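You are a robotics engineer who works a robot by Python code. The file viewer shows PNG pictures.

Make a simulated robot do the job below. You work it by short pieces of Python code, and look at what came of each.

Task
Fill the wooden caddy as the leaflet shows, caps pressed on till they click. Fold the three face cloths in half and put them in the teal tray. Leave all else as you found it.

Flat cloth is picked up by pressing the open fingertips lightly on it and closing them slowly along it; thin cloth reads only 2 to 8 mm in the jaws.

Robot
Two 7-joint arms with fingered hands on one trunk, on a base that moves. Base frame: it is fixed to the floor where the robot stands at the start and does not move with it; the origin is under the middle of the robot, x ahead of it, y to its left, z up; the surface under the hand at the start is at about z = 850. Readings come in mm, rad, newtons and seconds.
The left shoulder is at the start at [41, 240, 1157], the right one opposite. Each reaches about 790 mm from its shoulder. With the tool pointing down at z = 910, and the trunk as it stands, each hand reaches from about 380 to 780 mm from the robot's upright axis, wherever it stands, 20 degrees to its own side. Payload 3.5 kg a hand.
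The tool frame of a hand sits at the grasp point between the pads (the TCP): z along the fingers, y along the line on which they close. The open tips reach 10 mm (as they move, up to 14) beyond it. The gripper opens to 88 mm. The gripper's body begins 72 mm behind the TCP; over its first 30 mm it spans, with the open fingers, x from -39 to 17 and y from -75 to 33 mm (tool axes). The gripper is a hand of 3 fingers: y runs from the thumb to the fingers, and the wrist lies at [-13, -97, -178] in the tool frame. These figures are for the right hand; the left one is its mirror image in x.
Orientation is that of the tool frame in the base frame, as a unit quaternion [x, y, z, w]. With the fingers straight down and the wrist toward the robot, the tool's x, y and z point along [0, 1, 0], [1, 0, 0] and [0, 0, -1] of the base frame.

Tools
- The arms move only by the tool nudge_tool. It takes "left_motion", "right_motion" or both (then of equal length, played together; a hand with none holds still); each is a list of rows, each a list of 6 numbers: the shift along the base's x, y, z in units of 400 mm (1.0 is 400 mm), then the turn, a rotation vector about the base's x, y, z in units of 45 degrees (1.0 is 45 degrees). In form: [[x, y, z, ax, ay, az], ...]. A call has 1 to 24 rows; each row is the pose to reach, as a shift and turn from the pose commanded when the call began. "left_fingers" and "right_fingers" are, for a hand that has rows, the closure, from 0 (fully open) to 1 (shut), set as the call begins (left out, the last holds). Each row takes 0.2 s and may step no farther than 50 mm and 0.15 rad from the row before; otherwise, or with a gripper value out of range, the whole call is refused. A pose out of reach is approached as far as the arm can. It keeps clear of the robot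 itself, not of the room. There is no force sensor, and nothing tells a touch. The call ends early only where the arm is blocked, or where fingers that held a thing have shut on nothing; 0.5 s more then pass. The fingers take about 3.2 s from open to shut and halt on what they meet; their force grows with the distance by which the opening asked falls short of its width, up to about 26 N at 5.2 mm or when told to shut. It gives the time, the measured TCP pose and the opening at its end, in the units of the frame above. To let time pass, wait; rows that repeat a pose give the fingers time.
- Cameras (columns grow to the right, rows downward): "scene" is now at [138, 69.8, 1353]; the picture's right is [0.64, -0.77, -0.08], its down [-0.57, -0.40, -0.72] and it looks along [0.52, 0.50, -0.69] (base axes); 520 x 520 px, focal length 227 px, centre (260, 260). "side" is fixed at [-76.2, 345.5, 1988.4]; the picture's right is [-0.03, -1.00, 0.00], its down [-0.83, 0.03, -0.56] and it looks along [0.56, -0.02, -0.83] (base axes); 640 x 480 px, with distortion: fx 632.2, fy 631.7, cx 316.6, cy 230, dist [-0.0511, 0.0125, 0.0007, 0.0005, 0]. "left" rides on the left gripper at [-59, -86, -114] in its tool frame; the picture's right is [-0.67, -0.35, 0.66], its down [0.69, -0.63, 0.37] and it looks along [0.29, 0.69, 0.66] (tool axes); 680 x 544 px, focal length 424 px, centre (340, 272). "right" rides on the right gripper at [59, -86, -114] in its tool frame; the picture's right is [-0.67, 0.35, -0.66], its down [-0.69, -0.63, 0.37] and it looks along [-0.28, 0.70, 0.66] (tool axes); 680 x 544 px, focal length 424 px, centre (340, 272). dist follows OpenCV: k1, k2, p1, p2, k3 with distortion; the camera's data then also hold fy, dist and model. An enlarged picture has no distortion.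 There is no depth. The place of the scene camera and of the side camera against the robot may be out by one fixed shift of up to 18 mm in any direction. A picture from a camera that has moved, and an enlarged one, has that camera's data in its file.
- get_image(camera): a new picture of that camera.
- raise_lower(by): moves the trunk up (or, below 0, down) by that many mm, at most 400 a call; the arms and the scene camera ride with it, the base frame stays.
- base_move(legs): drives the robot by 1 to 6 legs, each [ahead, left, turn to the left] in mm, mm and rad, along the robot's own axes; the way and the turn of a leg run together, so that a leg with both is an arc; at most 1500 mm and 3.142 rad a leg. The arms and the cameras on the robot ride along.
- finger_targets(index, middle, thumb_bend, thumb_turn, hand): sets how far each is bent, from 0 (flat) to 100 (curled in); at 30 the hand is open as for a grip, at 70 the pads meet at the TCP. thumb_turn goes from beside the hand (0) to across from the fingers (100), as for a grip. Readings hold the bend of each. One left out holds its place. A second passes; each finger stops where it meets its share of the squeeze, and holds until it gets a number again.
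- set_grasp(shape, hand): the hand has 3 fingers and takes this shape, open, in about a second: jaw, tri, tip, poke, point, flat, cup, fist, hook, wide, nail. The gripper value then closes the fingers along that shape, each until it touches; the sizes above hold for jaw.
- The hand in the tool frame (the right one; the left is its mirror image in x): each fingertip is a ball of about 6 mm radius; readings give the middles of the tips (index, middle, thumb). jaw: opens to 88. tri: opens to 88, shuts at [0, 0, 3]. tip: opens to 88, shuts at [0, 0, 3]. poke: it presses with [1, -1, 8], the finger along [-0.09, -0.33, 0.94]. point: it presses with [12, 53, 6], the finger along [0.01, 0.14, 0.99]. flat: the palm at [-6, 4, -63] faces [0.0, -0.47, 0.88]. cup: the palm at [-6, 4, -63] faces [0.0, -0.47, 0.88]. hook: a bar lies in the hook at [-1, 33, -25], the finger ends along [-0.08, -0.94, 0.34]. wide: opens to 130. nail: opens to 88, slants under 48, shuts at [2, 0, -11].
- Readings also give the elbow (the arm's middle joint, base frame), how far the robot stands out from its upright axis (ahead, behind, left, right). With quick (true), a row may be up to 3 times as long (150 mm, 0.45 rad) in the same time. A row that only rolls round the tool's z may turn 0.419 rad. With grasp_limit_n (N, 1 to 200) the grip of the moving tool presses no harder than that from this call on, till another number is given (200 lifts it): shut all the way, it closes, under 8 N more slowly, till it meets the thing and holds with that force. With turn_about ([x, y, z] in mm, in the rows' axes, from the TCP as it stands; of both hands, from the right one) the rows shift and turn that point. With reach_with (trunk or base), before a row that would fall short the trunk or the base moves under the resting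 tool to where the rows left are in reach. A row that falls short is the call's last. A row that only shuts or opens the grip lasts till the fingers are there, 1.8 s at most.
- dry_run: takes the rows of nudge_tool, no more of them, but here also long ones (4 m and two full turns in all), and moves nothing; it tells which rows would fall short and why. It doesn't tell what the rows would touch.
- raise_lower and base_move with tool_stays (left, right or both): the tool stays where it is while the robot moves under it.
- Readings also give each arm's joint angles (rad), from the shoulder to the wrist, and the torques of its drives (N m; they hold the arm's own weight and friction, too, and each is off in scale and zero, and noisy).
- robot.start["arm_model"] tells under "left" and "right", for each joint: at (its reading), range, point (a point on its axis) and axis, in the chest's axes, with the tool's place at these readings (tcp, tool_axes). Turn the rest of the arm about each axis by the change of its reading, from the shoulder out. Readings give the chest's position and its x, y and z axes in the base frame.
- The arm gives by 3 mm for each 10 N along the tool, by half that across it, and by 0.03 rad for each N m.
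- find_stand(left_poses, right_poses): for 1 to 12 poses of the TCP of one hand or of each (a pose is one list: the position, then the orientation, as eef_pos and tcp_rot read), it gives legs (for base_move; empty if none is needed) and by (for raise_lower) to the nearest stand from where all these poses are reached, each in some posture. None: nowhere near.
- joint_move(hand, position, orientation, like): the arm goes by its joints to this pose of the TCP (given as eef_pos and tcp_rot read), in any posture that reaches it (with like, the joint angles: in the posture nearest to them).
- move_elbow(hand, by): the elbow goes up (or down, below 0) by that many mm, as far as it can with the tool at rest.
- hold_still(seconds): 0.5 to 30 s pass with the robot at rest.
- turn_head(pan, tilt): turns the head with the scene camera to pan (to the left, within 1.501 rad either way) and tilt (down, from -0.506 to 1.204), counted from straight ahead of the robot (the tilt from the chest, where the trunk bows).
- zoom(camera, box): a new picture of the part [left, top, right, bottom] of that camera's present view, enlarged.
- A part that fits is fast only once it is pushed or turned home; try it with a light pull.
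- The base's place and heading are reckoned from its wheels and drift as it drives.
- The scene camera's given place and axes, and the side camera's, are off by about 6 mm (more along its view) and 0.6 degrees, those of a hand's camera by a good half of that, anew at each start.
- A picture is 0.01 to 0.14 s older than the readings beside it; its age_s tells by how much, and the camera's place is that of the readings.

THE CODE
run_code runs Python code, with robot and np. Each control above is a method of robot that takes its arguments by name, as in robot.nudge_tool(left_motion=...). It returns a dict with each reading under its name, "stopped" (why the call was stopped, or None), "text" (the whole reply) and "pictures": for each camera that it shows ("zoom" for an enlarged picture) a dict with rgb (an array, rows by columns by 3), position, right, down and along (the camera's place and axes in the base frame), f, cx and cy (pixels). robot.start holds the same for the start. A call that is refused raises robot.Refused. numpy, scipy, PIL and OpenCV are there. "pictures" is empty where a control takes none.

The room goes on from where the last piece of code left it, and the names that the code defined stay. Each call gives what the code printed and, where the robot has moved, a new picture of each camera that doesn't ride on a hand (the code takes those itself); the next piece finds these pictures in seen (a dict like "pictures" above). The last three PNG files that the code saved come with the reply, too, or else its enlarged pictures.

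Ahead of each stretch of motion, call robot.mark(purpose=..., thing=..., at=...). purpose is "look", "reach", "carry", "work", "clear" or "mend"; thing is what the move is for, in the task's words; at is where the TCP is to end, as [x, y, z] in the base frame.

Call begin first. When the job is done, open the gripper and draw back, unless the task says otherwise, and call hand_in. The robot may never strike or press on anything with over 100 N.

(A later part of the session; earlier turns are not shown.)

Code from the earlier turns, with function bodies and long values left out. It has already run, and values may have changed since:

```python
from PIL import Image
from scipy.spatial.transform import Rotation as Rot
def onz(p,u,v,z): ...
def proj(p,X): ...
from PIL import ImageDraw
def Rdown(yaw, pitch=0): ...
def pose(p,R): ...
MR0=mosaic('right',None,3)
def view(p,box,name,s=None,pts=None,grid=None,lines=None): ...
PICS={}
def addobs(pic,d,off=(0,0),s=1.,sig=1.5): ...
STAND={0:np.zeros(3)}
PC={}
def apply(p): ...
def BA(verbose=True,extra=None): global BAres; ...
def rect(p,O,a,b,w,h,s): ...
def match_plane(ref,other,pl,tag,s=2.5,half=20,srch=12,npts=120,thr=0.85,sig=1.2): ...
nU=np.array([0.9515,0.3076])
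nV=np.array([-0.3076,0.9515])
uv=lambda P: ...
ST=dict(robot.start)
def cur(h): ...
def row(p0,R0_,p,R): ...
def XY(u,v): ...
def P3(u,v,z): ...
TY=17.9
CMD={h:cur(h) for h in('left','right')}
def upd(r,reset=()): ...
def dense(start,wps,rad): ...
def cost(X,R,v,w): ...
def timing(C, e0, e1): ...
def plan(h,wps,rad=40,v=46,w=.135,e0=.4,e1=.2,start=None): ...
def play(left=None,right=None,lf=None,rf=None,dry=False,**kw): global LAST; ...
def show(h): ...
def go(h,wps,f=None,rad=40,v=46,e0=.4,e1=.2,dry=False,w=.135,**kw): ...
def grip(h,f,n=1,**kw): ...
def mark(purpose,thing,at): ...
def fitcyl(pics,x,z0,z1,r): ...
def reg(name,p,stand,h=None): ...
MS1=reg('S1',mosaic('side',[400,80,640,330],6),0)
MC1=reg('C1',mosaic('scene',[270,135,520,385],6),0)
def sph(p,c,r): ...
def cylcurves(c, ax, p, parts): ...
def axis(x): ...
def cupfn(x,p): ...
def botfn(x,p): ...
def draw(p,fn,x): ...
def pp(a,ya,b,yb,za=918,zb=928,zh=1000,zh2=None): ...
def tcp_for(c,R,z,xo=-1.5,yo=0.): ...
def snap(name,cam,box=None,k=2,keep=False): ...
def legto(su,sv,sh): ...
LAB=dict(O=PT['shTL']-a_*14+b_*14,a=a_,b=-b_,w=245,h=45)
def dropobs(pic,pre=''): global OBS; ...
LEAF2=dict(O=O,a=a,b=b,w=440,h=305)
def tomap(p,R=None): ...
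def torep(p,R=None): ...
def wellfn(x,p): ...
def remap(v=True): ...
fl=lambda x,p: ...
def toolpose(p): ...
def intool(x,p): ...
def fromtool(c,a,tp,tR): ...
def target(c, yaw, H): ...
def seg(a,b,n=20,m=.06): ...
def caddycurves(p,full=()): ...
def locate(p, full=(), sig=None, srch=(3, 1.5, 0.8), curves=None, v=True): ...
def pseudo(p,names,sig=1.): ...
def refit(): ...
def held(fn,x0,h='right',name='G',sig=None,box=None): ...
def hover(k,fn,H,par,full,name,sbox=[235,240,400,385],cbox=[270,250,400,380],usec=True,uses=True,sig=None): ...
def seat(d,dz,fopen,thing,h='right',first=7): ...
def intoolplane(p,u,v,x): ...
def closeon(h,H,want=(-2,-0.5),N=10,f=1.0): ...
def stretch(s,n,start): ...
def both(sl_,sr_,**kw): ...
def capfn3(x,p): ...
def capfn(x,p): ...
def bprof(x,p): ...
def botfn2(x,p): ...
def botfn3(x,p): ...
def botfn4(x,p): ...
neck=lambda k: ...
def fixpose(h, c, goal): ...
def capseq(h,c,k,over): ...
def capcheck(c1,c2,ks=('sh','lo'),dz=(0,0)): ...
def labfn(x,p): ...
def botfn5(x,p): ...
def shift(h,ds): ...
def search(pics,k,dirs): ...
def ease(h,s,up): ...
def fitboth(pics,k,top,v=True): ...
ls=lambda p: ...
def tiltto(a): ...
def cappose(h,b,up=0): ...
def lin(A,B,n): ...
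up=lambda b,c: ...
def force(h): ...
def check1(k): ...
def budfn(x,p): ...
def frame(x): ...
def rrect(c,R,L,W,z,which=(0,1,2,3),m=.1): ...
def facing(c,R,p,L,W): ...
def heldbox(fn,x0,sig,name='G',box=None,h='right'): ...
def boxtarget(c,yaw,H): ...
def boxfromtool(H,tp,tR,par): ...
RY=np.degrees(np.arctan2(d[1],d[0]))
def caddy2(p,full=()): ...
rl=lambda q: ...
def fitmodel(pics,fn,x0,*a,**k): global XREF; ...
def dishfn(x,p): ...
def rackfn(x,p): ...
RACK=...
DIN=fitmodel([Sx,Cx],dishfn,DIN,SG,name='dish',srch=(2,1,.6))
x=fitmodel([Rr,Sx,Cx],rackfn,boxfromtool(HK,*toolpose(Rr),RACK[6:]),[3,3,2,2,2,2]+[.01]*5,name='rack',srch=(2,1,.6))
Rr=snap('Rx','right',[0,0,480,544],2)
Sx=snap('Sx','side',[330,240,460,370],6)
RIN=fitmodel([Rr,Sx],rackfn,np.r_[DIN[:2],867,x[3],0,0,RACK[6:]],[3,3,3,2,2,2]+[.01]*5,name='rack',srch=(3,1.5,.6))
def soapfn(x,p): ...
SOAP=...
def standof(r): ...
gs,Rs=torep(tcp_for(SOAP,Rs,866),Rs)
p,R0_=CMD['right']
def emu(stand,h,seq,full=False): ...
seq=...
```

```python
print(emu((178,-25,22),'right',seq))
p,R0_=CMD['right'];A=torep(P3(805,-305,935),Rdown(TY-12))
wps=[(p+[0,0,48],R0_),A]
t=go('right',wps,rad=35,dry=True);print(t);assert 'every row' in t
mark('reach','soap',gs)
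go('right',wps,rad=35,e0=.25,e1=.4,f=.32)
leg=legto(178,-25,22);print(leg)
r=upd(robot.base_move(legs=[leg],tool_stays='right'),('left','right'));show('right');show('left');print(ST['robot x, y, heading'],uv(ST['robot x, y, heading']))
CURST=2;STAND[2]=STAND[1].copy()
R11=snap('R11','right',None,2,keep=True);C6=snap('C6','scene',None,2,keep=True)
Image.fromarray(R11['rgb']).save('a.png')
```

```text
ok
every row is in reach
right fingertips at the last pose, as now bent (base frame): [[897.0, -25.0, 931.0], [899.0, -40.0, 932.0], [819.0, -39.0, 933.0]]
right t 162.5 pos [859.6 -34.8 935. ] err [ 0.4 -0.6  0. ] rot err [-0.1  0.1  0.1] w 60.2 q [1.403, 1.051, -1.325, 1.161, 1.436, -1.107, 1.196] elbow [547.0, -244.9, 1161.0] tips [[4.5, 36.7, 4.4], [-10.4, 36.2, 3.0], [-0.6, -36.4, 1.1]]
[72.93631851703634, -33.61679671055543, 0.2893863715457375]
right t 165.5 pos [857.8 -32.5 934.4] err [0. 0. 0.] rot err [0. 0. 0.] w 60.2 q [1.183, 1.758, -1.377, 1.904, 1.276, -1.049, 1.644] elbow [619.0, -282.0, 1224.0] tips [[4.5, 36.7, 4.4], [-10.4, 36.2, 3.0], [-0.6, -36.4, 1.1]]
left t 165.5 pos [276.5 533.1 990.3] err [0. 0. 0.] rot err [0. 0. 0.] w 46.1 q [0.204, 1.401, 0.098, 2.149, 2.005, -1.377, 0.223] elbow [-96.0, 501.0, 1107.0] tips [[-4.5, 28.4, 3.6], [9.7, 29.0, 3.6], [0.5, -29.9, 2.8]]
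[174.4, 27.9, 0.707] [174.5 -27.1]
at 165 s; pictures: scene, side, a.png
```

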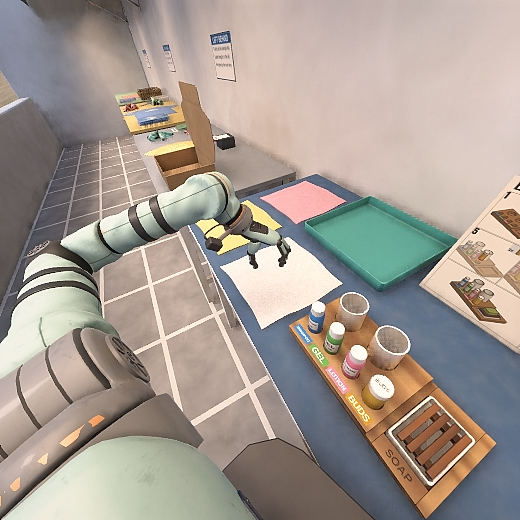

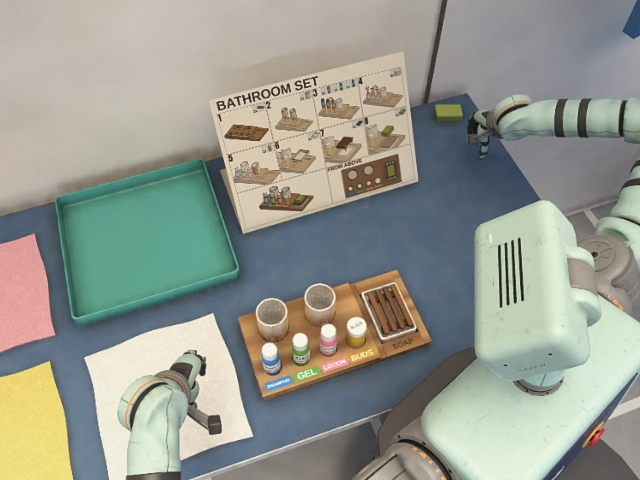

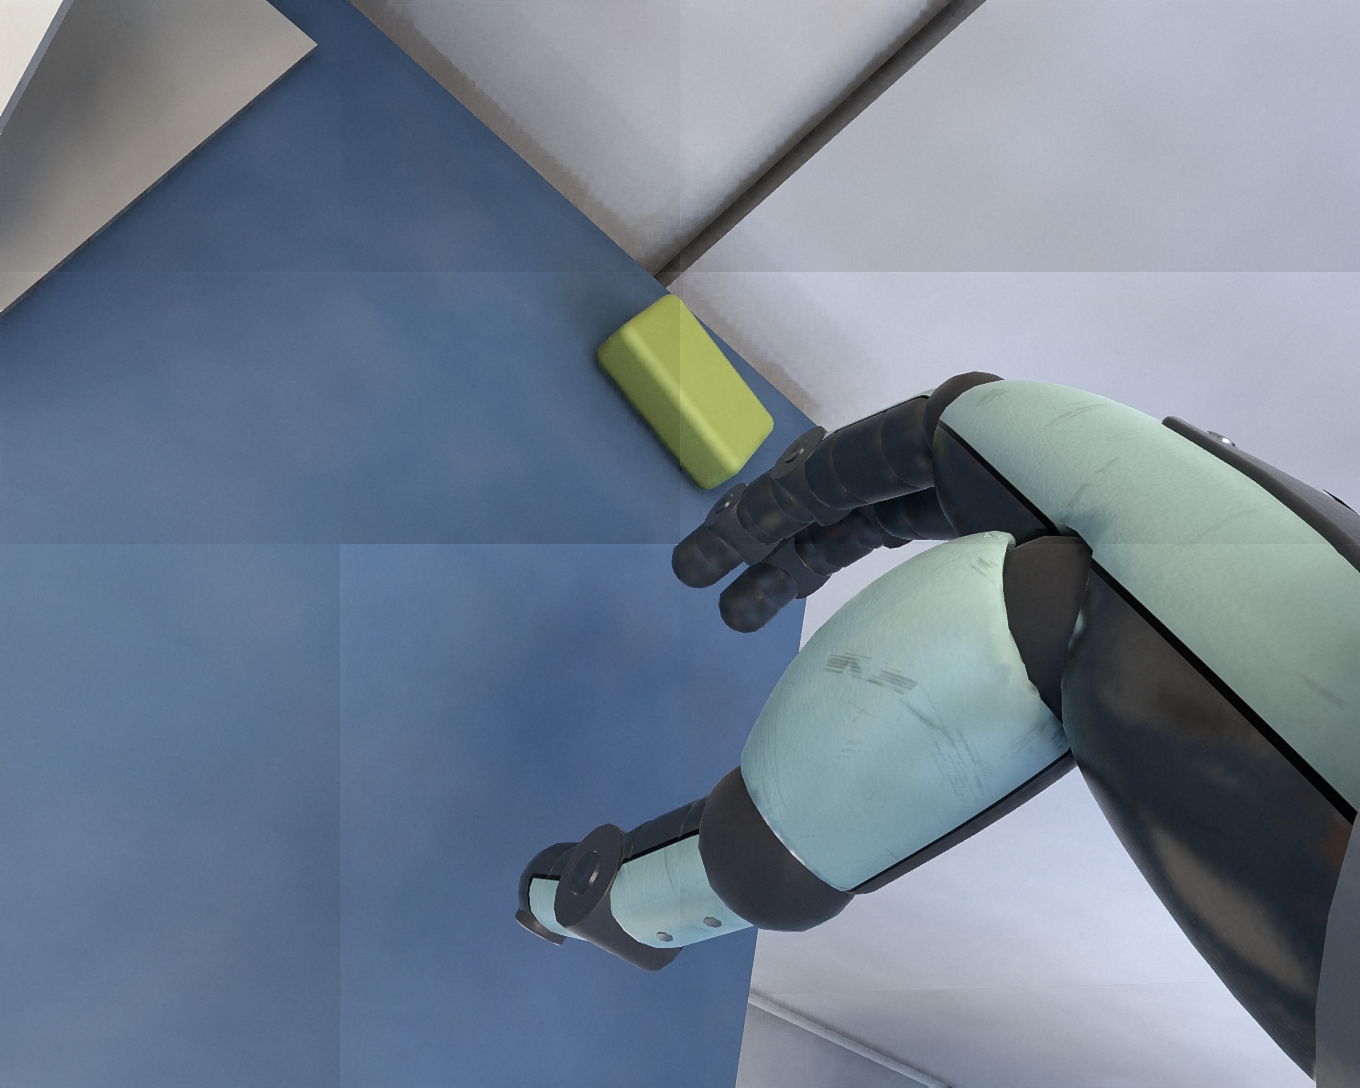

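```python
C6b=snap('C6b','scene',[280,160,520,500],5,keep=True);del PICS['C6']
print(match_plane('S0','C6b',LEAF2,'lg',srch=35,thr=.85),match_plane('S2','C6b',LAB,'lb',s=4,half=22,srch=45,npts=40,thr=.85));BA(False);print(STAND,PC['C6b'])
apply(R11);xs=fitmodel([R11],soapfn,SOAP,[8,8,.01,3,.01,.01,.01,.01,.01],name='soap',srch=(6,3,1.5,1))
view(R11,[540,240,840,540],'a.png',s=3,lines=draw(R11,soapfn,xs))
tp,tR=toolpose(R11);print('wall/conduit',uv(onz(R11,660,282,852)))
```

```text
30 22
{0: array([0., 0., 0.]), 1: array([  2.8,  -4.6, -12.2]), 2: array([  0.1,  -3.9, -18. ])} [-0.  -0.2 -0.3 -0.2 -0.1  0.2]
soap [1024.8  -15.1  851.7   87.9    0.     0.    65.3   39.1   21.9] [('R11', 56, 0.22, -0.01)]
wall/conduit [1026.5 -307.8]
at 165 s; pictures: a.png
```

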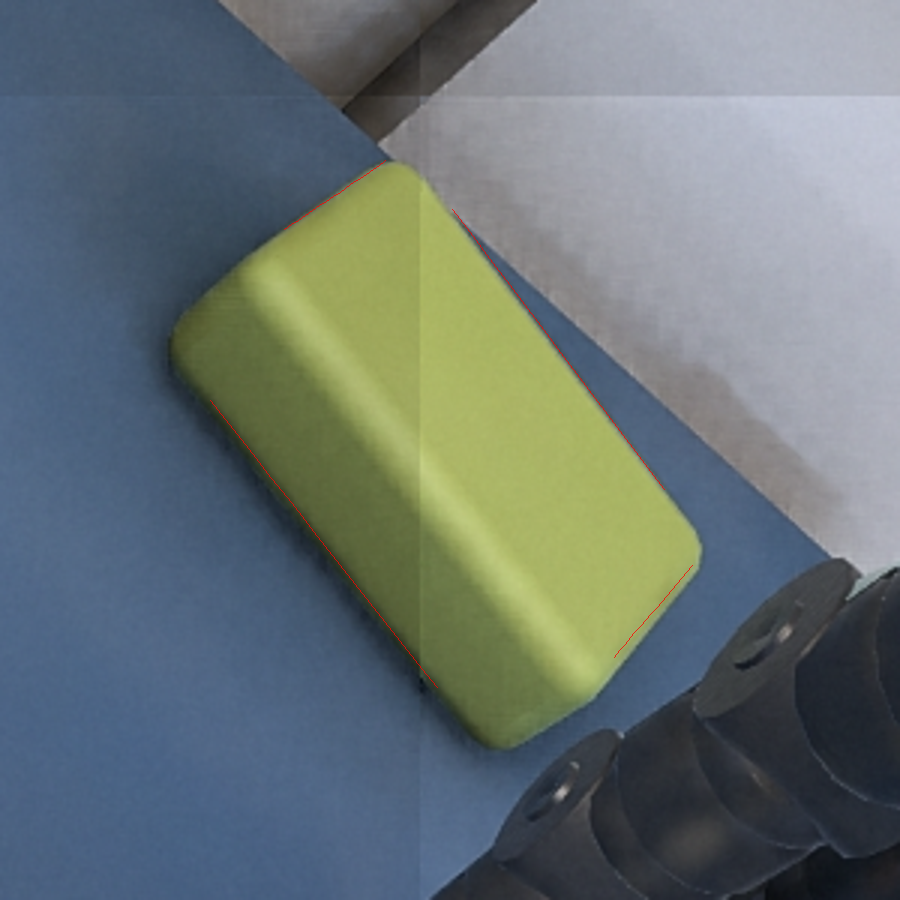

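```python
Rs=Rdown(88.2-90);gs,Rs=torep(tcp_for([1025.5,-15.7],Rs,867,-1.0,0),Rs)
wps=[(gs+[0,0,45],Rs),(gs,Rs)]
t=go('right',wps,rad=25,dry=True);print(t);assert 'every row' in t
mark('reach','soap',gs)
go('right',wps,rad=25,v=40)
x,HS,p=heldbox(soapfn,xs,[3,3,.3,2,.01,.01,1,1,1]);view(p,[0,0,960,888],'a.png',s=1,lines=draw(p,soapfn,x))
```

```text
every row is in reach
right fingertips at the last pose, as now bent (base frame): [[1064.0, 3.0, 863.0], [1064.0, -12.0, 864.0], [991.0, -1.0, 865.0]]
right t 167.3 pos [1028.9   -2.1  867.1] err [0.7 0.1 0.1] rot err [-0.2 -0.1 -0. ] w 60.2 q [1.199, 1.112, -1.3, 0.723, 1.494, -0.906, 1.047] elbow [678.0, -132.0, 1122.0] tips [[4.5, 36.7, 4.4], [-10.4, 36.2, 3.0], [-0.6, -36.4, 1.1]]
G [1023.   -15.5  851.7   89.     0.     0.    65.5   39.9   22.7] [('G', 52, 0.04, 0.01)]
in tool [-1.  -3.2 15.4] [-179.2   -0.1    0.2]
at 167 s; pictures: scene, side, a.png
```

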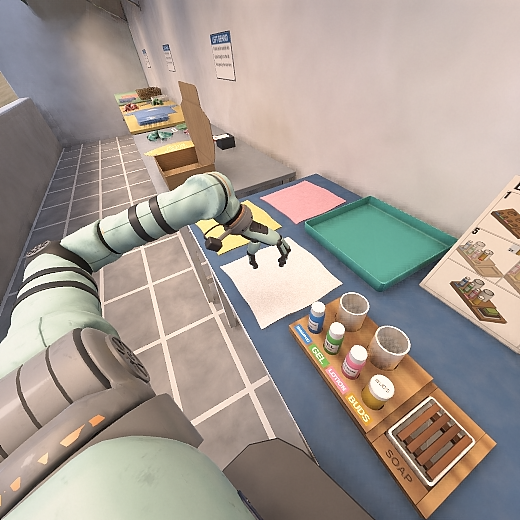

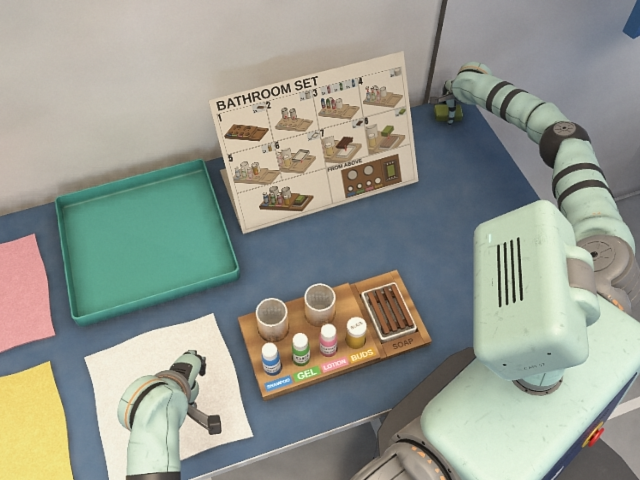

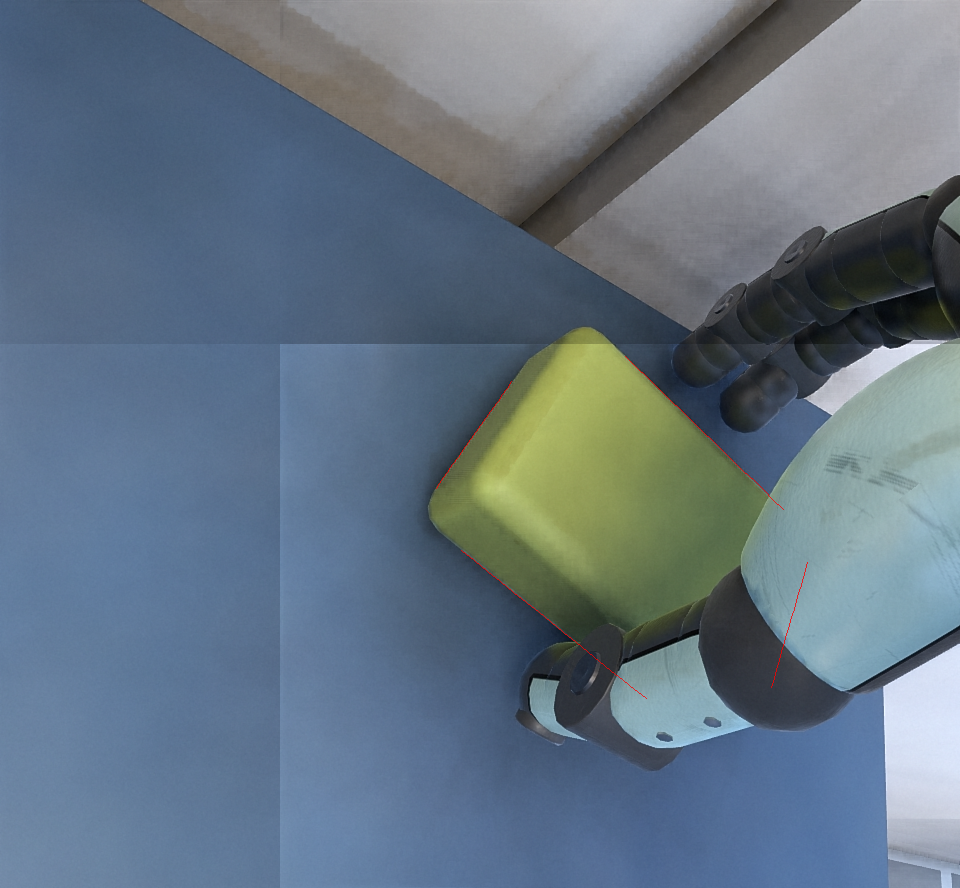

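```python
WEXP=40;closeon('right',HS,want=(-1,-.3),N=9)
x,HS,pp_=heldbox(soapfn,x,[2,3,.3,2,1,1,.01,.01,.01]);SP=x[6:]
T=boxtarget([RIN[0]+.3,RIN[1]+.6,887.5+7],RY+180,HS);p,R=CMD['right']
wps=[(p+[0,0,48],R),torep(P3(750,-275,925),Rdown(TY+10)),(T[0]+[0,0,28],T[1]),T]
t=go('right',wps,rad=[30,90,22],dry=True);print(t);assert 'every row' in t and ST['right_gripper_width']>25
mark('carry','soap',T[0]-[0,0,7])
go('right',wps,rad=[30,90,22],e0=.15,v=44)
Rr=snap('R12','right',[0,0,480,544],2,keep=True);Sx=snap('Sx','side',[330,240,460,370],6)
locate(Rr,curves=caddy2,srch=(5,2.5,1.2,.8),sig=[5,5,1,2,2,6])
x=fitmodel([Rr,Sx],soapfn,boxfromtool(HS,*toolpose(Rr),SP),[3,3,1,2,1,1,.01,.01,.01],name='soap',srch=(2,1,.6));print('off',uv(x[:3]-RIN[:3]),x[3]-RIN[3])
view(Rr,[0,0,960,1088],'a.png',s=.9,lines=draw(Rr,soapfn,x)+[proj(Rr,c) for c in caddy2(Rr)]);view(Sx,[0,0,780,780],'b.png',s=1,lines=draw(Sx,soapfn,x))
```

```text
right t 169.3 pos [1025.2   -1.1  866.8] err [-0.1  1.  -0.2] rot err [-0.2 -0.1 -0. ] w 36.2 q [1.196, 1.131, -1.309, 0.766, 1.475, -0.909, 1.087] elbow [678.0, -137.0, 1124.0] tips [[4.8, 23.5, 2.9], [-9.2, 23.4, 2.8], [0.1, -26.6, 2.1]]
G [1021.7  -14.4  851.8   88.3   -0.1   -0.1   65.5   39.9   22.7] [('G', 52, 0.03, 0.01)]
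in tool [-0.8 -0.8 15. ] [-179.9    0.     0.4]
every row is in reach
right fingertips at the last pose, as now bent (base frame): [[464.0, 206.0, 906.0], [477.0, 212.0, 907.0], [485.0, 160.0, 906.0]]
right t 174.4 pos [476.7 185.9 909.3] err [ 0.7  0.7 -0.2] rot err [-0.   0.2 -0.1] w 35.8 q [1.293, 1.161, -1.37, 2.443, 1.246, -0.953, 0.791] elbow [681.0, -134.0, 1145.0] tips [[4.8, 23.5, 2.9], [-9.6, 23.4, 3.0], [1.3, -27.5, 3.0]]
R12 [ -1.7   1.3  -0.5   2.4 -10.3  -0.9] [('R12', 223, 0.21, -0.03)]
soap [ 480.2  180.7  894.3 -163.7   -1.5   -1.    65.5   39.9   22.7] [('R12', 50, 0.07, -0.02), ('Sx', 39, 0.26, 0.06)]
off [ 2.2 -1.6] -0.18127295703354207
at 174 s; pictures: scene, side, a.png, b.png
```

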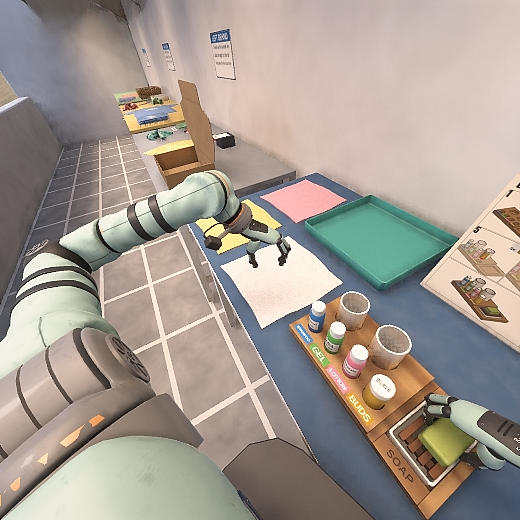

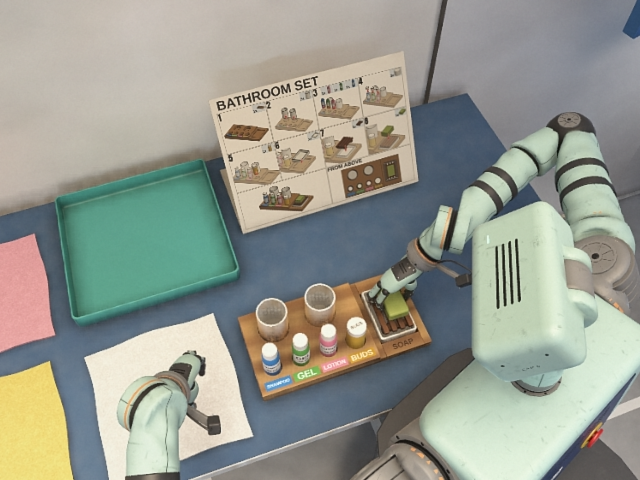

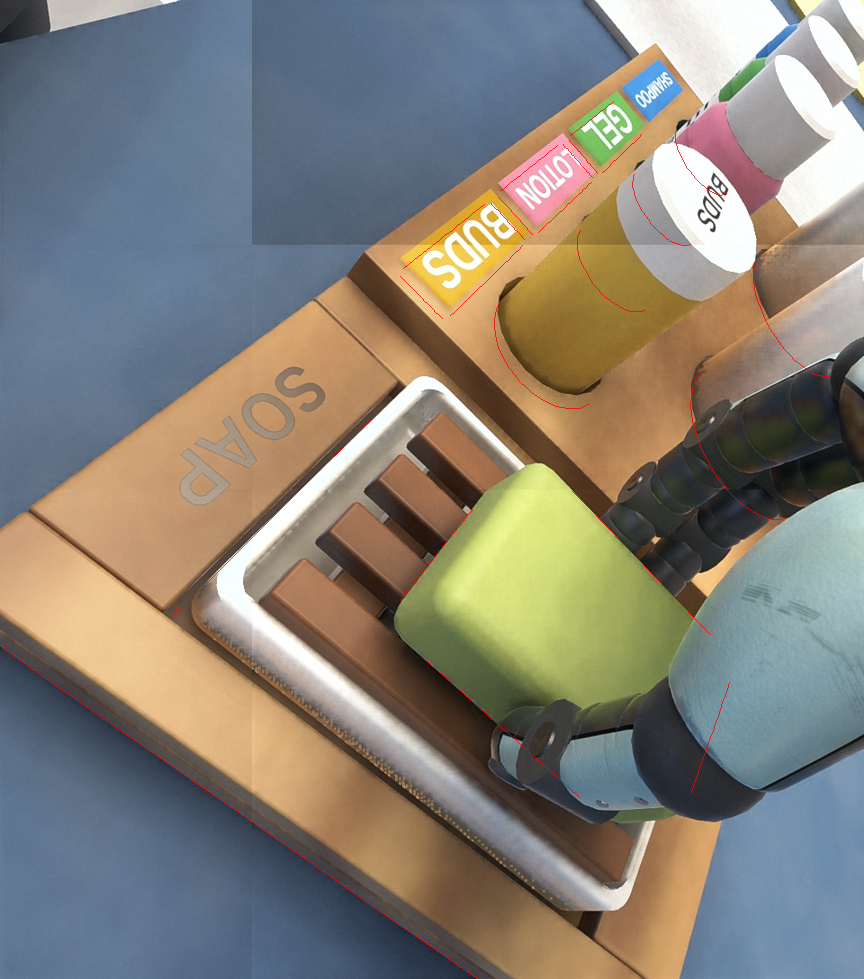

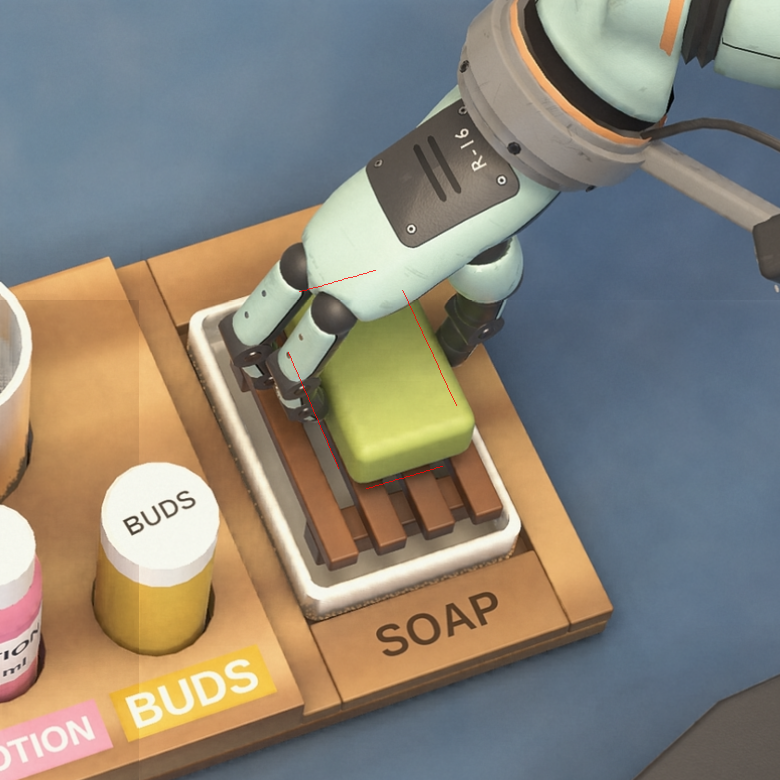

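```python
PC['R12']=np.zeros(6)
addobs('R12',dict(tFL=(656,44),tFR=(364,254),rFR=(165,607),rFL=(403,385),buBR=(401,260),buTR=(450,308),buTL=(527,236),buBL=(491,190)),s=.9,sig=2)
BA(False);print(STAND[2],PC['R12'],np.linalg.norm(BAres['R12'][0],axis=1))
locate(Rr,curves=caddy2,srch=(1.5,.8))
x=fitmodel([Rr,Sx],soapfn,boxfromtool(HS,*toolpose(Rr),SP),[3,3,1,2,1,1,.01,.01,.01],name='soap',srch=(1.5,1,.6));print('off',uv(x[:3]-RIN[:3]),x[3]-RIN[3])
view(Rr,[0,0,960,1088],'a.png',s=.9,lines=draw(Rr,soapfn,x)+[proj(Rr,c) for c in caddy2(Rr)]);view(Sx,[0,0,780,780],'b.png',s=1,lines=draw(Sx,soapfn,x))
```

```text
[  4.6  -8.3 -18.8] [ 0.2 -0.  -0.2  0.2  0.3  0.3] [0.2 0.6 0.6 1.7 0.4 0.6 2.3 0.4]
R12 [-0.  -0.7  0.3 -2.8 -6.  -1. ] [('R12', 348, 0.15, -0.04)]
soap [ 482.9  177.2  893.8 -162.9    0.6   -2.5   65.5   39.9   22.7] [('R12', 51, 0.1, 0.05), ('Sx', 39, 0.17, -0.09)]
off [ 3.7 -5.7] 0.6330969350761393
at 174 s; pictures: a.png, b.png
```

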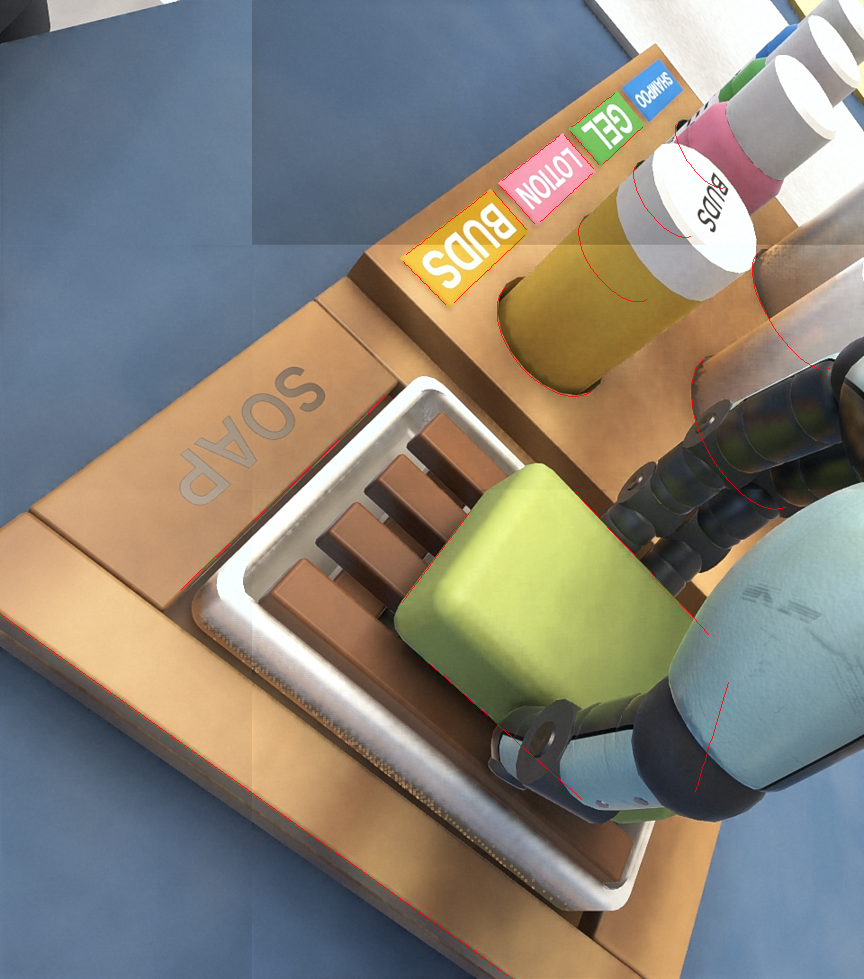

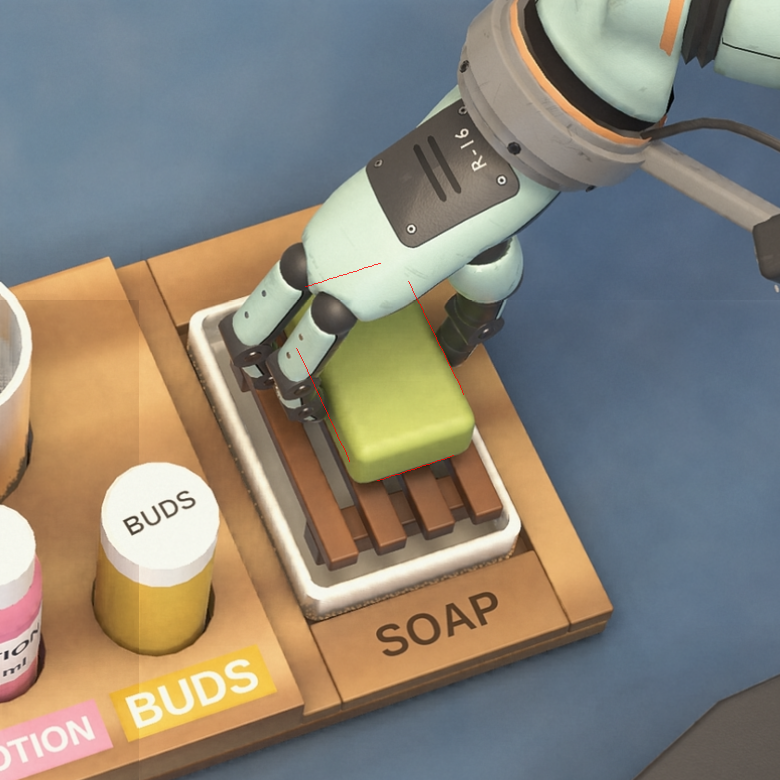

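```python
ok=seat(XY(-3.5,5.8),7.3,0.38,'soap',first=1.5)
Sx=snap('Sx','side',[330,240,460,370],6);Image.fromarray(Sx['rgb']).save('a.png')
C7=snap('C7','scene',[170,160,470,350],6,keep=True);PC['C7']=PC['C6b'].copy();apply(C7);del PICS['C7']
S7=snap('S7','side',[0,140,280,480],4)
def orthoT(p,z,u0,u1,v0,v1,s=1.5,name=None,grid=50,lines=()):
    im,_=rect(p,P3(u1,v1,z),np.r_[-nV,0],np.r_[-nU,0],v1-v0,u1-u0,s);I=Image.fromarray(im);d=ImageDraw.Draw(I,'RGBA');W,H=I.size
    if grid:
        for u in np.arange(np.ceil(u0/grid)*grid,u1,grid): d.line([(0,(u1-u)*s),(W,(u1-u)*s)],fill=(255,0,0,50));d.text((2,(u1-u)*s),str(int(u)),fill=(200,0,0))
        for v in np.arange(np.ceil(v0/grid)*grid,v1,grid): d.line([((v1-v)*s,0),((v1-v)*s,H)],fill=(255,0,0,50));d.text(((v1-v)*s+2,2),str(int(v)),fill=(200,0,0))
    for ln in lines: d.line([((v1-v)*s,(u1-u)*s) for u,v in ln],fill=(0,0,255,255))
    if name: I.save(name)
    return I
orthoT(C7,854,300,1080,250,1080,1.3,'b.png');orthoT(S7,854,300,1080,250,1080,1.3,'c.png')
```

```text
right t 175.5 pos [470.6 190.4 902.6] err [-0.3  0.7  0.4] rot err [-0.1  0.3 -0.1] w 35.5 q [1.279, 1.124, -1.375, 2.435, 1.211, -0.972, 0.824] elbow [681.0, -126.0, 1136.0] tips [[4.5, 23.0, 3.2], [-9.6, 23.2, 3.0], [0.8, -26.8, 3.5]]
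right t 176.7 pos [470.8 190.5 902.3] err [-0.1  0.8  0.1] rot err [-0.   0.2 -0.1] w 56.0 q [1.278, 1.124, -1.375, 2.433, 1.211, -0.972, 0.822] elbow [681.0, -126.0, 1136.0] tips [[5.1, 32.2, 3.8], [-8.7, 32.7, 3.5], [-0.6, -34.1, 2.5]]
at 177 s; pictures: scene, side, a.png, b.png, c.png
```

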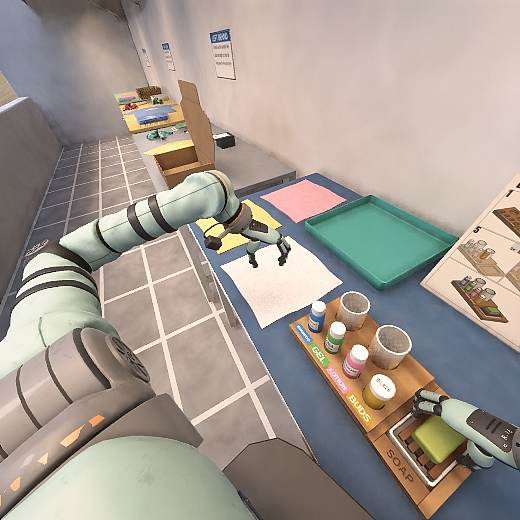

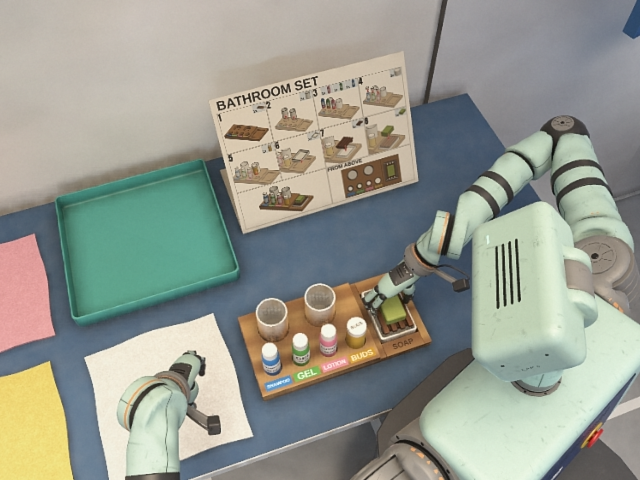

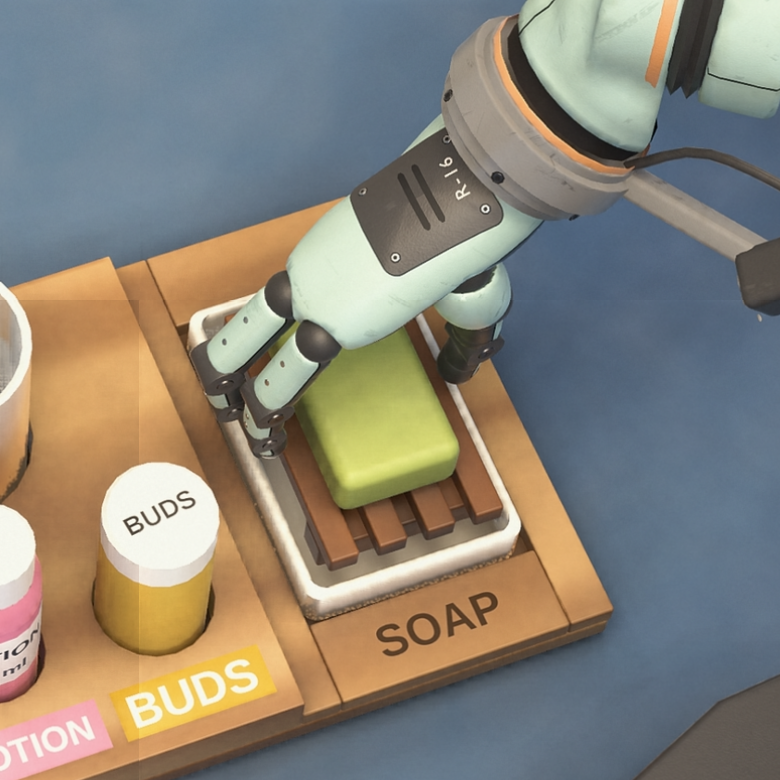

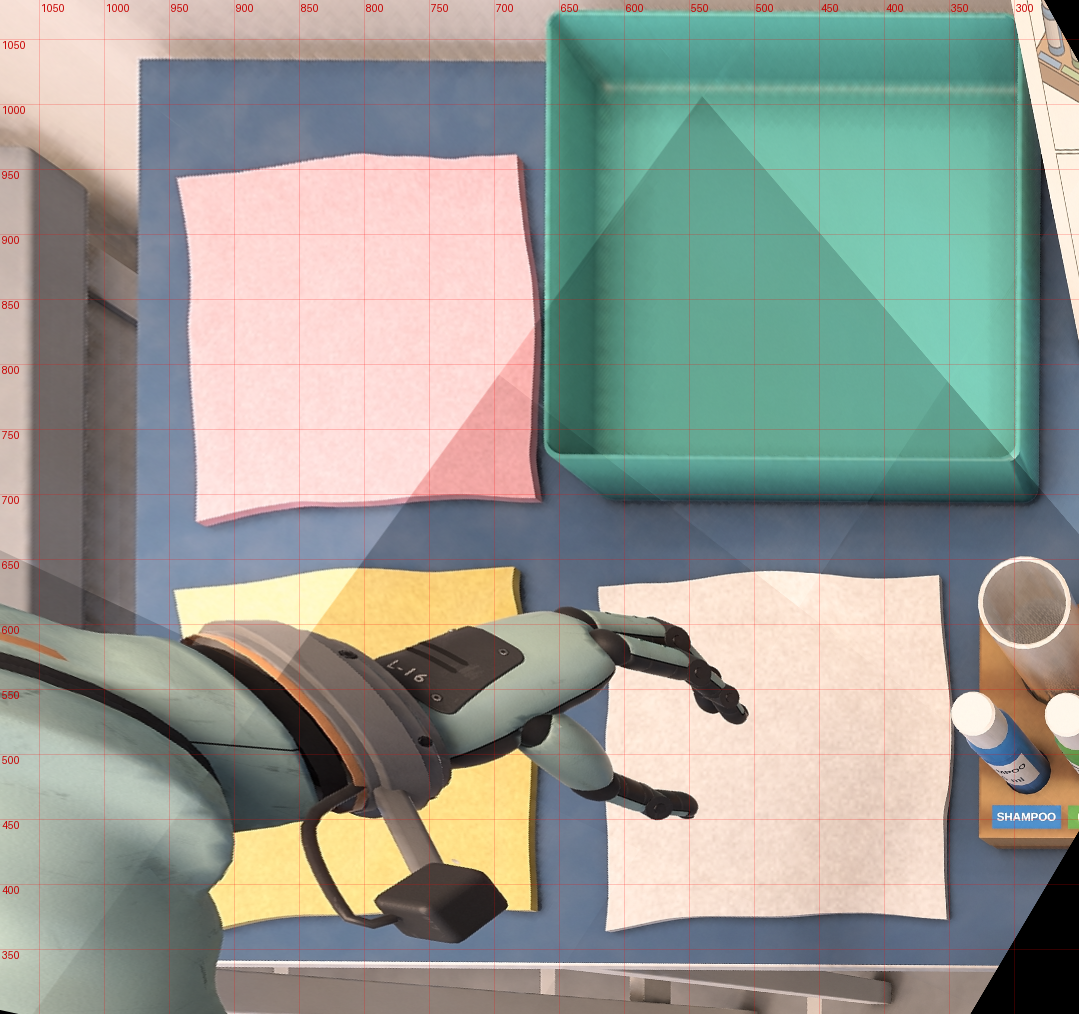

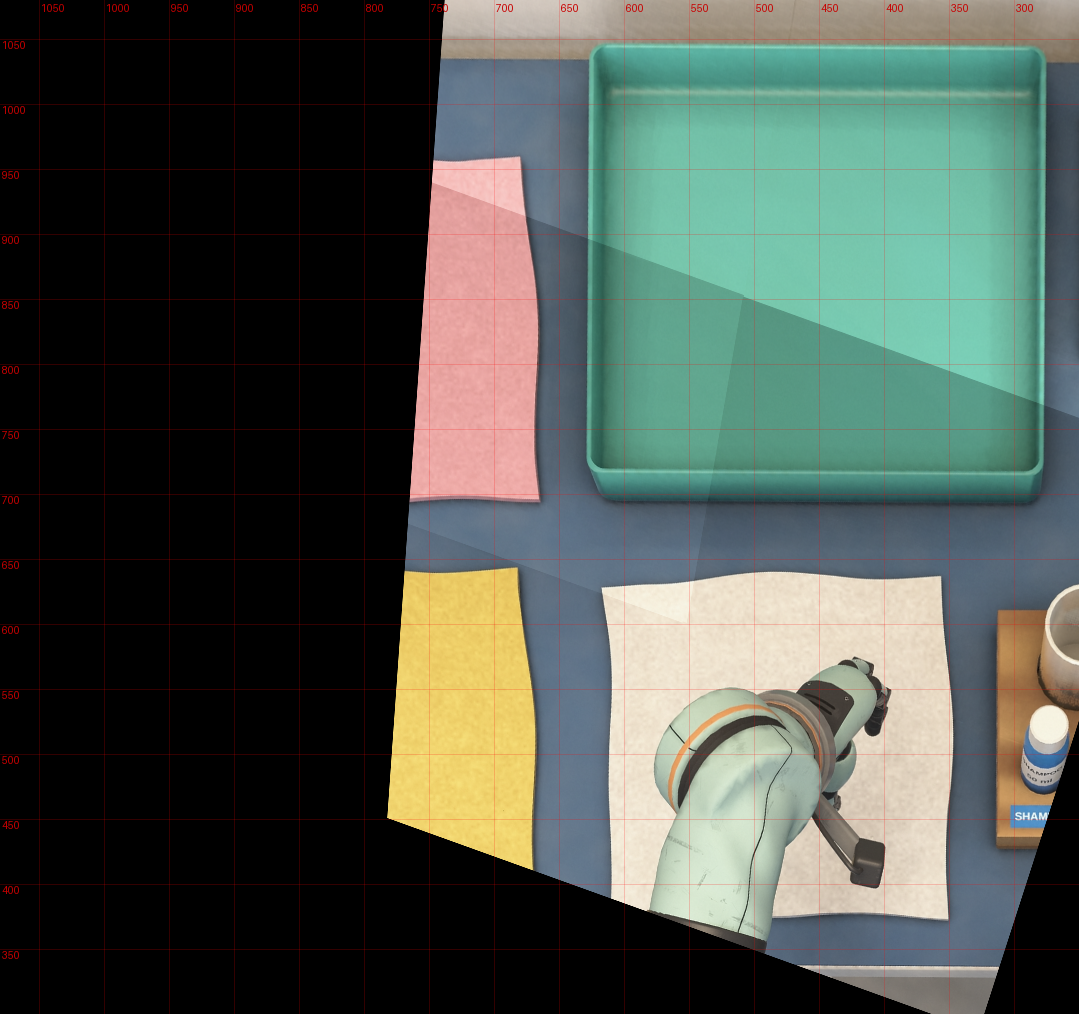

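```python
def emu2(stand,seq,n=170):
    su,sv,sh=stand;x,y,t=ST['robot x, y, heading'];c=np.r_[XY(su,sv),0];Rz=Rot.from_euler('z',np.degrees(t)-(TY+sh),degrees=True);a={}
    for h,s in(('left',1),('right',-1)):
        a[h+'_motion']=[row(*CMD[h],Rz.apply(P3(q[0],q[1]+s*100,q[2])-c)+[x,y,0],Rz*Rdown(TY,q[3] if len(q)>3 else 0)) for q in seq]
    try: t=' | '.join(l[:n] for l in robot.dry_run(**a)['text'].split('\n') if 'fingertips' not in l)
    except robot.Refused as e: t='REF '+str(e)
    return t
def fs(seq): 
    return standof(robot.find_stand(**{h+'_poses':[pose(*torep(P3(q[0],q[1]+s*100,q[2]),Rdown(TY,q[3] if len(q)>3 else 0))) for q in seq] for h,s in(('left',1),('right',-1))}))
for nm,seq in[('white',[(503,484,860),(503,484,1000)]),('yellow',[(506,805,860),(506,805,1000)]),('pink',[(822,803,860),(822,803,1030)]),('far',[(965,451,868)]),('far940',[(940,451,868)]),('near',[(835,451,868)])]: print(nm,fs(seq))
for st in[(120,484,0),(150,484,0),(170,484,0)]: print(st,emu2(st,[(503,484,1000),(503,484,860),(503,484,1000),(700,451,980),(835,451,868)]))
for u in(880,900,920): print(u,emu2((188,451,0),[(600,451,1000),(700,451,980),(u,451,868)]))
```

```text
white (array([116.8, 111.4]), 23, -100.0)
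yellow (array([140., 446.]), 23, 0.0)
pink (array([220.9, 642.1]), 8, -100.0)
far legs: None
by: None
far940 (array([238.1, 405.6]), 8, -100.0)
near (array([197.7, 307.5]), 8, -100.0)
(120, 484, 0) every row is in reach
(150, 484, 0) left hand would fall short: row 1, 2, 3 (row 1: joint 4 at its end (1 is at the shoulder); short by 116.0 mm and 0.401 rad; another posture of the arm reaches the last po | right hand would fall short: row 1, 2, 3, 4 (row 1: joint 4, 6 at its end (1 is at the shoulder); short by 62.0 mm and 0.698 rad; another posture of the arm reaches the l
(170, 484, 0) left hand would fall short: row 1, 2, 3, 4 (row 1: joint 4 at its end (1 is at the shoulder); short by 131.0 mm and 0.436 rad; another posture of the arm reaches the last | right hand would fall short: row 1, 2, 3, 4 (row 1: joint 4, 6 at its end (1 is at the shoulder); short by 69.0 mm and 0.803 rad; another posture of the arm reaches the l
880 every row is in reach
900 every row is in reach
920 every row is in reach
at 177 s; pictures: scene, side
```

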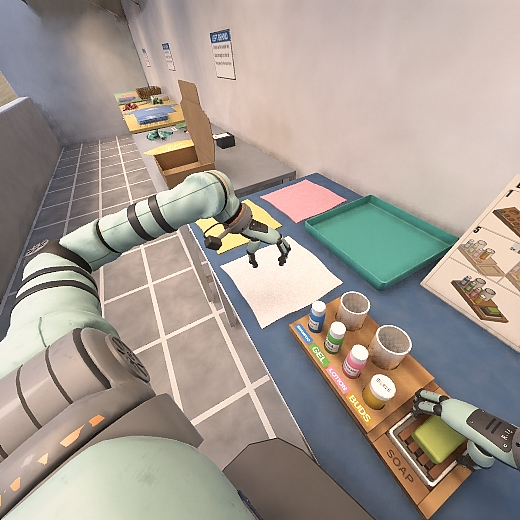

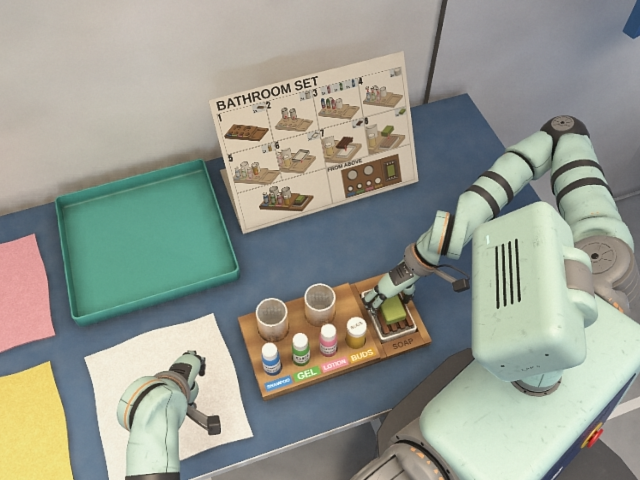

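```python
for u,pt in((930,0),(945,0),(945,12),(960,15),(970,20)): print(u,pt,emu2((188,451,0),[(600,451,1000),(700,451,980),(u,451,868,pt)],110))
for st in[(100,640,0),(110,640,15),(90,780,0),(90,700,10)]: print('yellow',st,emu2(st,[(506,805,1000),(506,805,860),(506,805,1000)],110))
for st in[(150,640,10),(130,640,15),(120,700,8),(95,780,0)]: print('pink',st,emu2(st,[(700,803,1000),(822,803,860),(822,803,1030)],110))
for st in[(110,640,-15),(130,640,-15),(110,560,-8),(120,451,0)]: print('near',st,emu2(st,[(600,451,1000),(700,451,980),(835,451,868)],110))
```

```text
930 0 left hand would fall short: row 3 (row 3: the arm is stretched; short by 10.0 mm and 0.0 rad; the last pose is | right hand would fall short: row 3 (row 3: the arm is stretched; short by 11.0 mm and 0.0 rad; the last pose i
945 0 left hand would fall short: row 3 (row 3: the arm is stretched; short by 25.0 mm and 0.0 rad; the last pose is | right hand would fall short: row 3 (row 3: the arm is stretched; short by 27.0 mm and 0.0 rad; the last pose i
945 12 every row is in reach
960 15 left hand would fall short: row 3 (row 3: the arm is stretched; short by 5.0 mm and 0.0 rad; the last pose is  | right hand would fall short: row 3 (row 3: the arm is stretched; short by 6.0 mm and 0.0 rad; the last pose is
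970 20 left hand would fall short: row 3 (row 3: the arm is stretched; short by 7.0 mm and 0.0 rad; the last pose is  | right hand would fall short: row 3 (row 3: the arm is stretched; short by 8.0 mm and 0.0 rad; the last pose is
yellow (100, 640, 0) every row is in reach
yellow (110, 640, 15) every row is in reach
yellow (90, 780, 0) every row is in reach
yellow (90, 700, 10) every row is in reach
pink (150, 640, 10) every row is in reach
pink (130, 640, 15) left hand would fall short: row 2, 3 (row 2: the arm is stretched; short by 15.0 mm and 0.0 rad; another postu
pink (120, 700, 8) every row is in reach
pink (95, 780, 0) right hand would fall short: row 2 (row 2: the arm is stretched; short by 3.0 mm and 0.0 rad; another posture 
near (110, 640, -15) right hand would fall short: row 3 (row 3: the arm is stretched; short by 52.0 mm and 0.0 rad; the last pose i
near (130, 640, -15) right hand would fall short: row 3 (row 3: the arm is stretched; short by 29.0 mm and 0.0 rad; the last pose i
near (110, 560, -8) right hand would fall short: row 3 (row 3: the arm is stretched; short by 16.0 mm and 0.0 rad; the last pose i
near (120, 451, 0) every row is in reach
at 177 s; pictures: scene, side
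```

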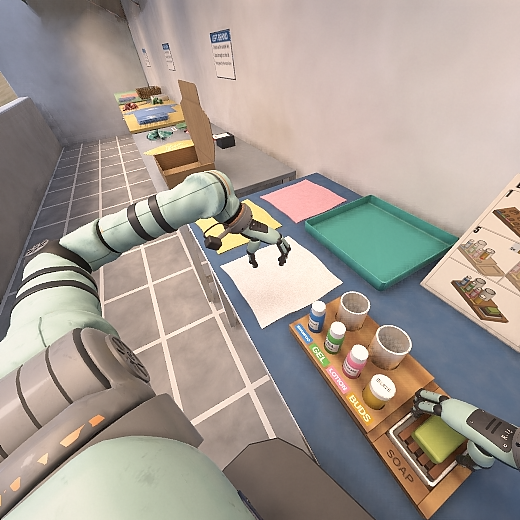

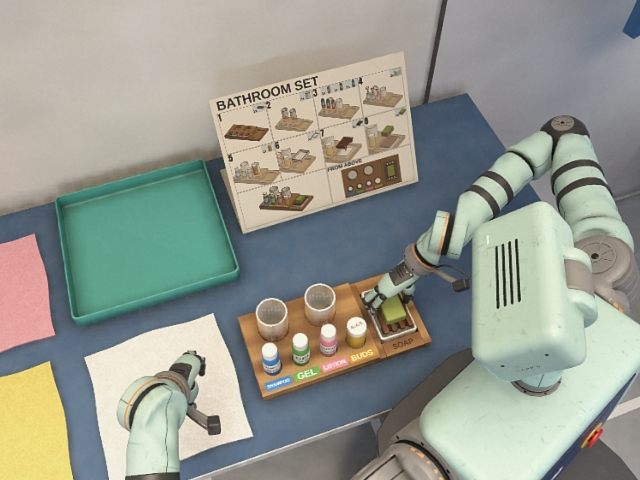

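```python
def robframe(a,l,z,pitch=0):
    x,y,t=ST['robot x, y, heading'];return np.array([x+a*np.cos(t)-l*np.sin(t),y+a*np.sin(t)+l*np.cos(t),z]),Rdown(np.degrees(t),pitch)
p,R0_=CMD['right'];pl,Rl=CMD['left']
sR=plan('right',[(p+[0,0,70],R0_),robframe(392,-100,1010)],rad=35,e0=.3,e1=.4);sL=plan('left',[(pl+[20,-40,22],Rl),robframe(392,100,1010)],rad=30,e1=.4)
t=both(sL,sR,dry=True);print(t);assert 'every row' in t
mark('reach','white face cloth',torep(P3(503,383,861)))
both(sL,sR,lf=.43)
def legmap(su,sv,sh):
    q=torep(P3(su,sv,0));a=uv(q);return legto(a[0],a[1],sh-np.degrees(STAND[CURST][2]/1000))
leg=legmap(112,484,0);print(leg)
r=upd(robot.base_move(legs=[leg]),('left','right'));print(ST['robot x, y, heading'],uv(tomap([*ST['robot x, y, heading'][:2],0])))
r=upd(robot.turn_head(pan=0.0,tilt=0.85),('left','right'));show('left');show('right')
CURST=3;STAND[3]=STAND[2].copy()
Rr=snap('R13','right',None,2,keep=True);Ll=snap('L5','left',None,2,keep=True);C8=snap('C8','scene',None,3,keep=True)
Image.fromarray(Rr['rgb']).save('a.png');Image.fromarray(Ll['rgb']).save('b.png');view(C8,[0,0,1560,1560],'c.png',s=.7)
```

```text
every row is in reach
left fingertips at the last pose, as now bent (base frame): [[432.0, 375.0, 1007.0], [422.0, 386.0, 1007.0], [384.0, 340.0, 1006.0]]
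right fingertips at the last pose, as now bent (base frame): [[559.0, 232.0, 1006.0], [568.0, 222.0, 1006.0], [511.0, 185.0, 1007.0]]
left t 180.3 pos [ 407.3  359.4 1010.1] err [-0.1  0.8  0.1] rot err [ 0.2 -0.1 -0.1] w 49.9 q [1.443, 0.955, -1.079, 2.447, 1.768, -2.206, 2.477] elbow [163.0, 541.0, 1166.0] tips [[-4.8, 30.6, 3.3], [8.7, 30.8, 2.9], [-0.2, -32.1, 3.2]]
right t 180.3 pos [ 537.7  207.2 1009.6] err [ 0.4  0.7 -0.4] rot err [ 0.2  0.2 -0.1] w 56.2 q [1.415, 0.949, -1.052, 2.445, 1.772, -2.222, 2.475] elbow [679.0, -63.0, 1159.0] tips [[5.1, 32.2, 3.8], [-8.7, 32.7, 3.5], [-0.6, -34.1, 2.5]]
[32.73242869052637, 518.9936357564478, -0.3757906290196456]
[-54.4, 488.0, 0.315] [109.7 480.5]
left t 185.0 pos [ 292.   707.8 1010.1] err [0. 0. 0.] rot err [0. 0. 0.] w 49.9 q [1.443, 0.955, -1.079, 2.447, 1.768, -2.206, 2.477] elbow [136.0, 969.0, 1166.0] tips [[-4.8, 30.6, 3.3], [8.7, 30.8, 2.9], [-0.2, -32.1, 3.2]]
right t 185.0 pos [ 353.9  517.5 1010.1] err [0. 0. 0.] rot err [0. 0. 0.] w 56.2 q [1.422, 0.948, -1.056, 2.443, 1.777, -2.225, 2.478] elbow [382.0, 214.0, 1160.0] tips [[5.1, 32.2, 3.8], [-8.7, 32.7, 3.5], [-0.6, -34.1, 2.5]]
at 185 s; pictures: scene, side, a.png, b.png, c.png
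```

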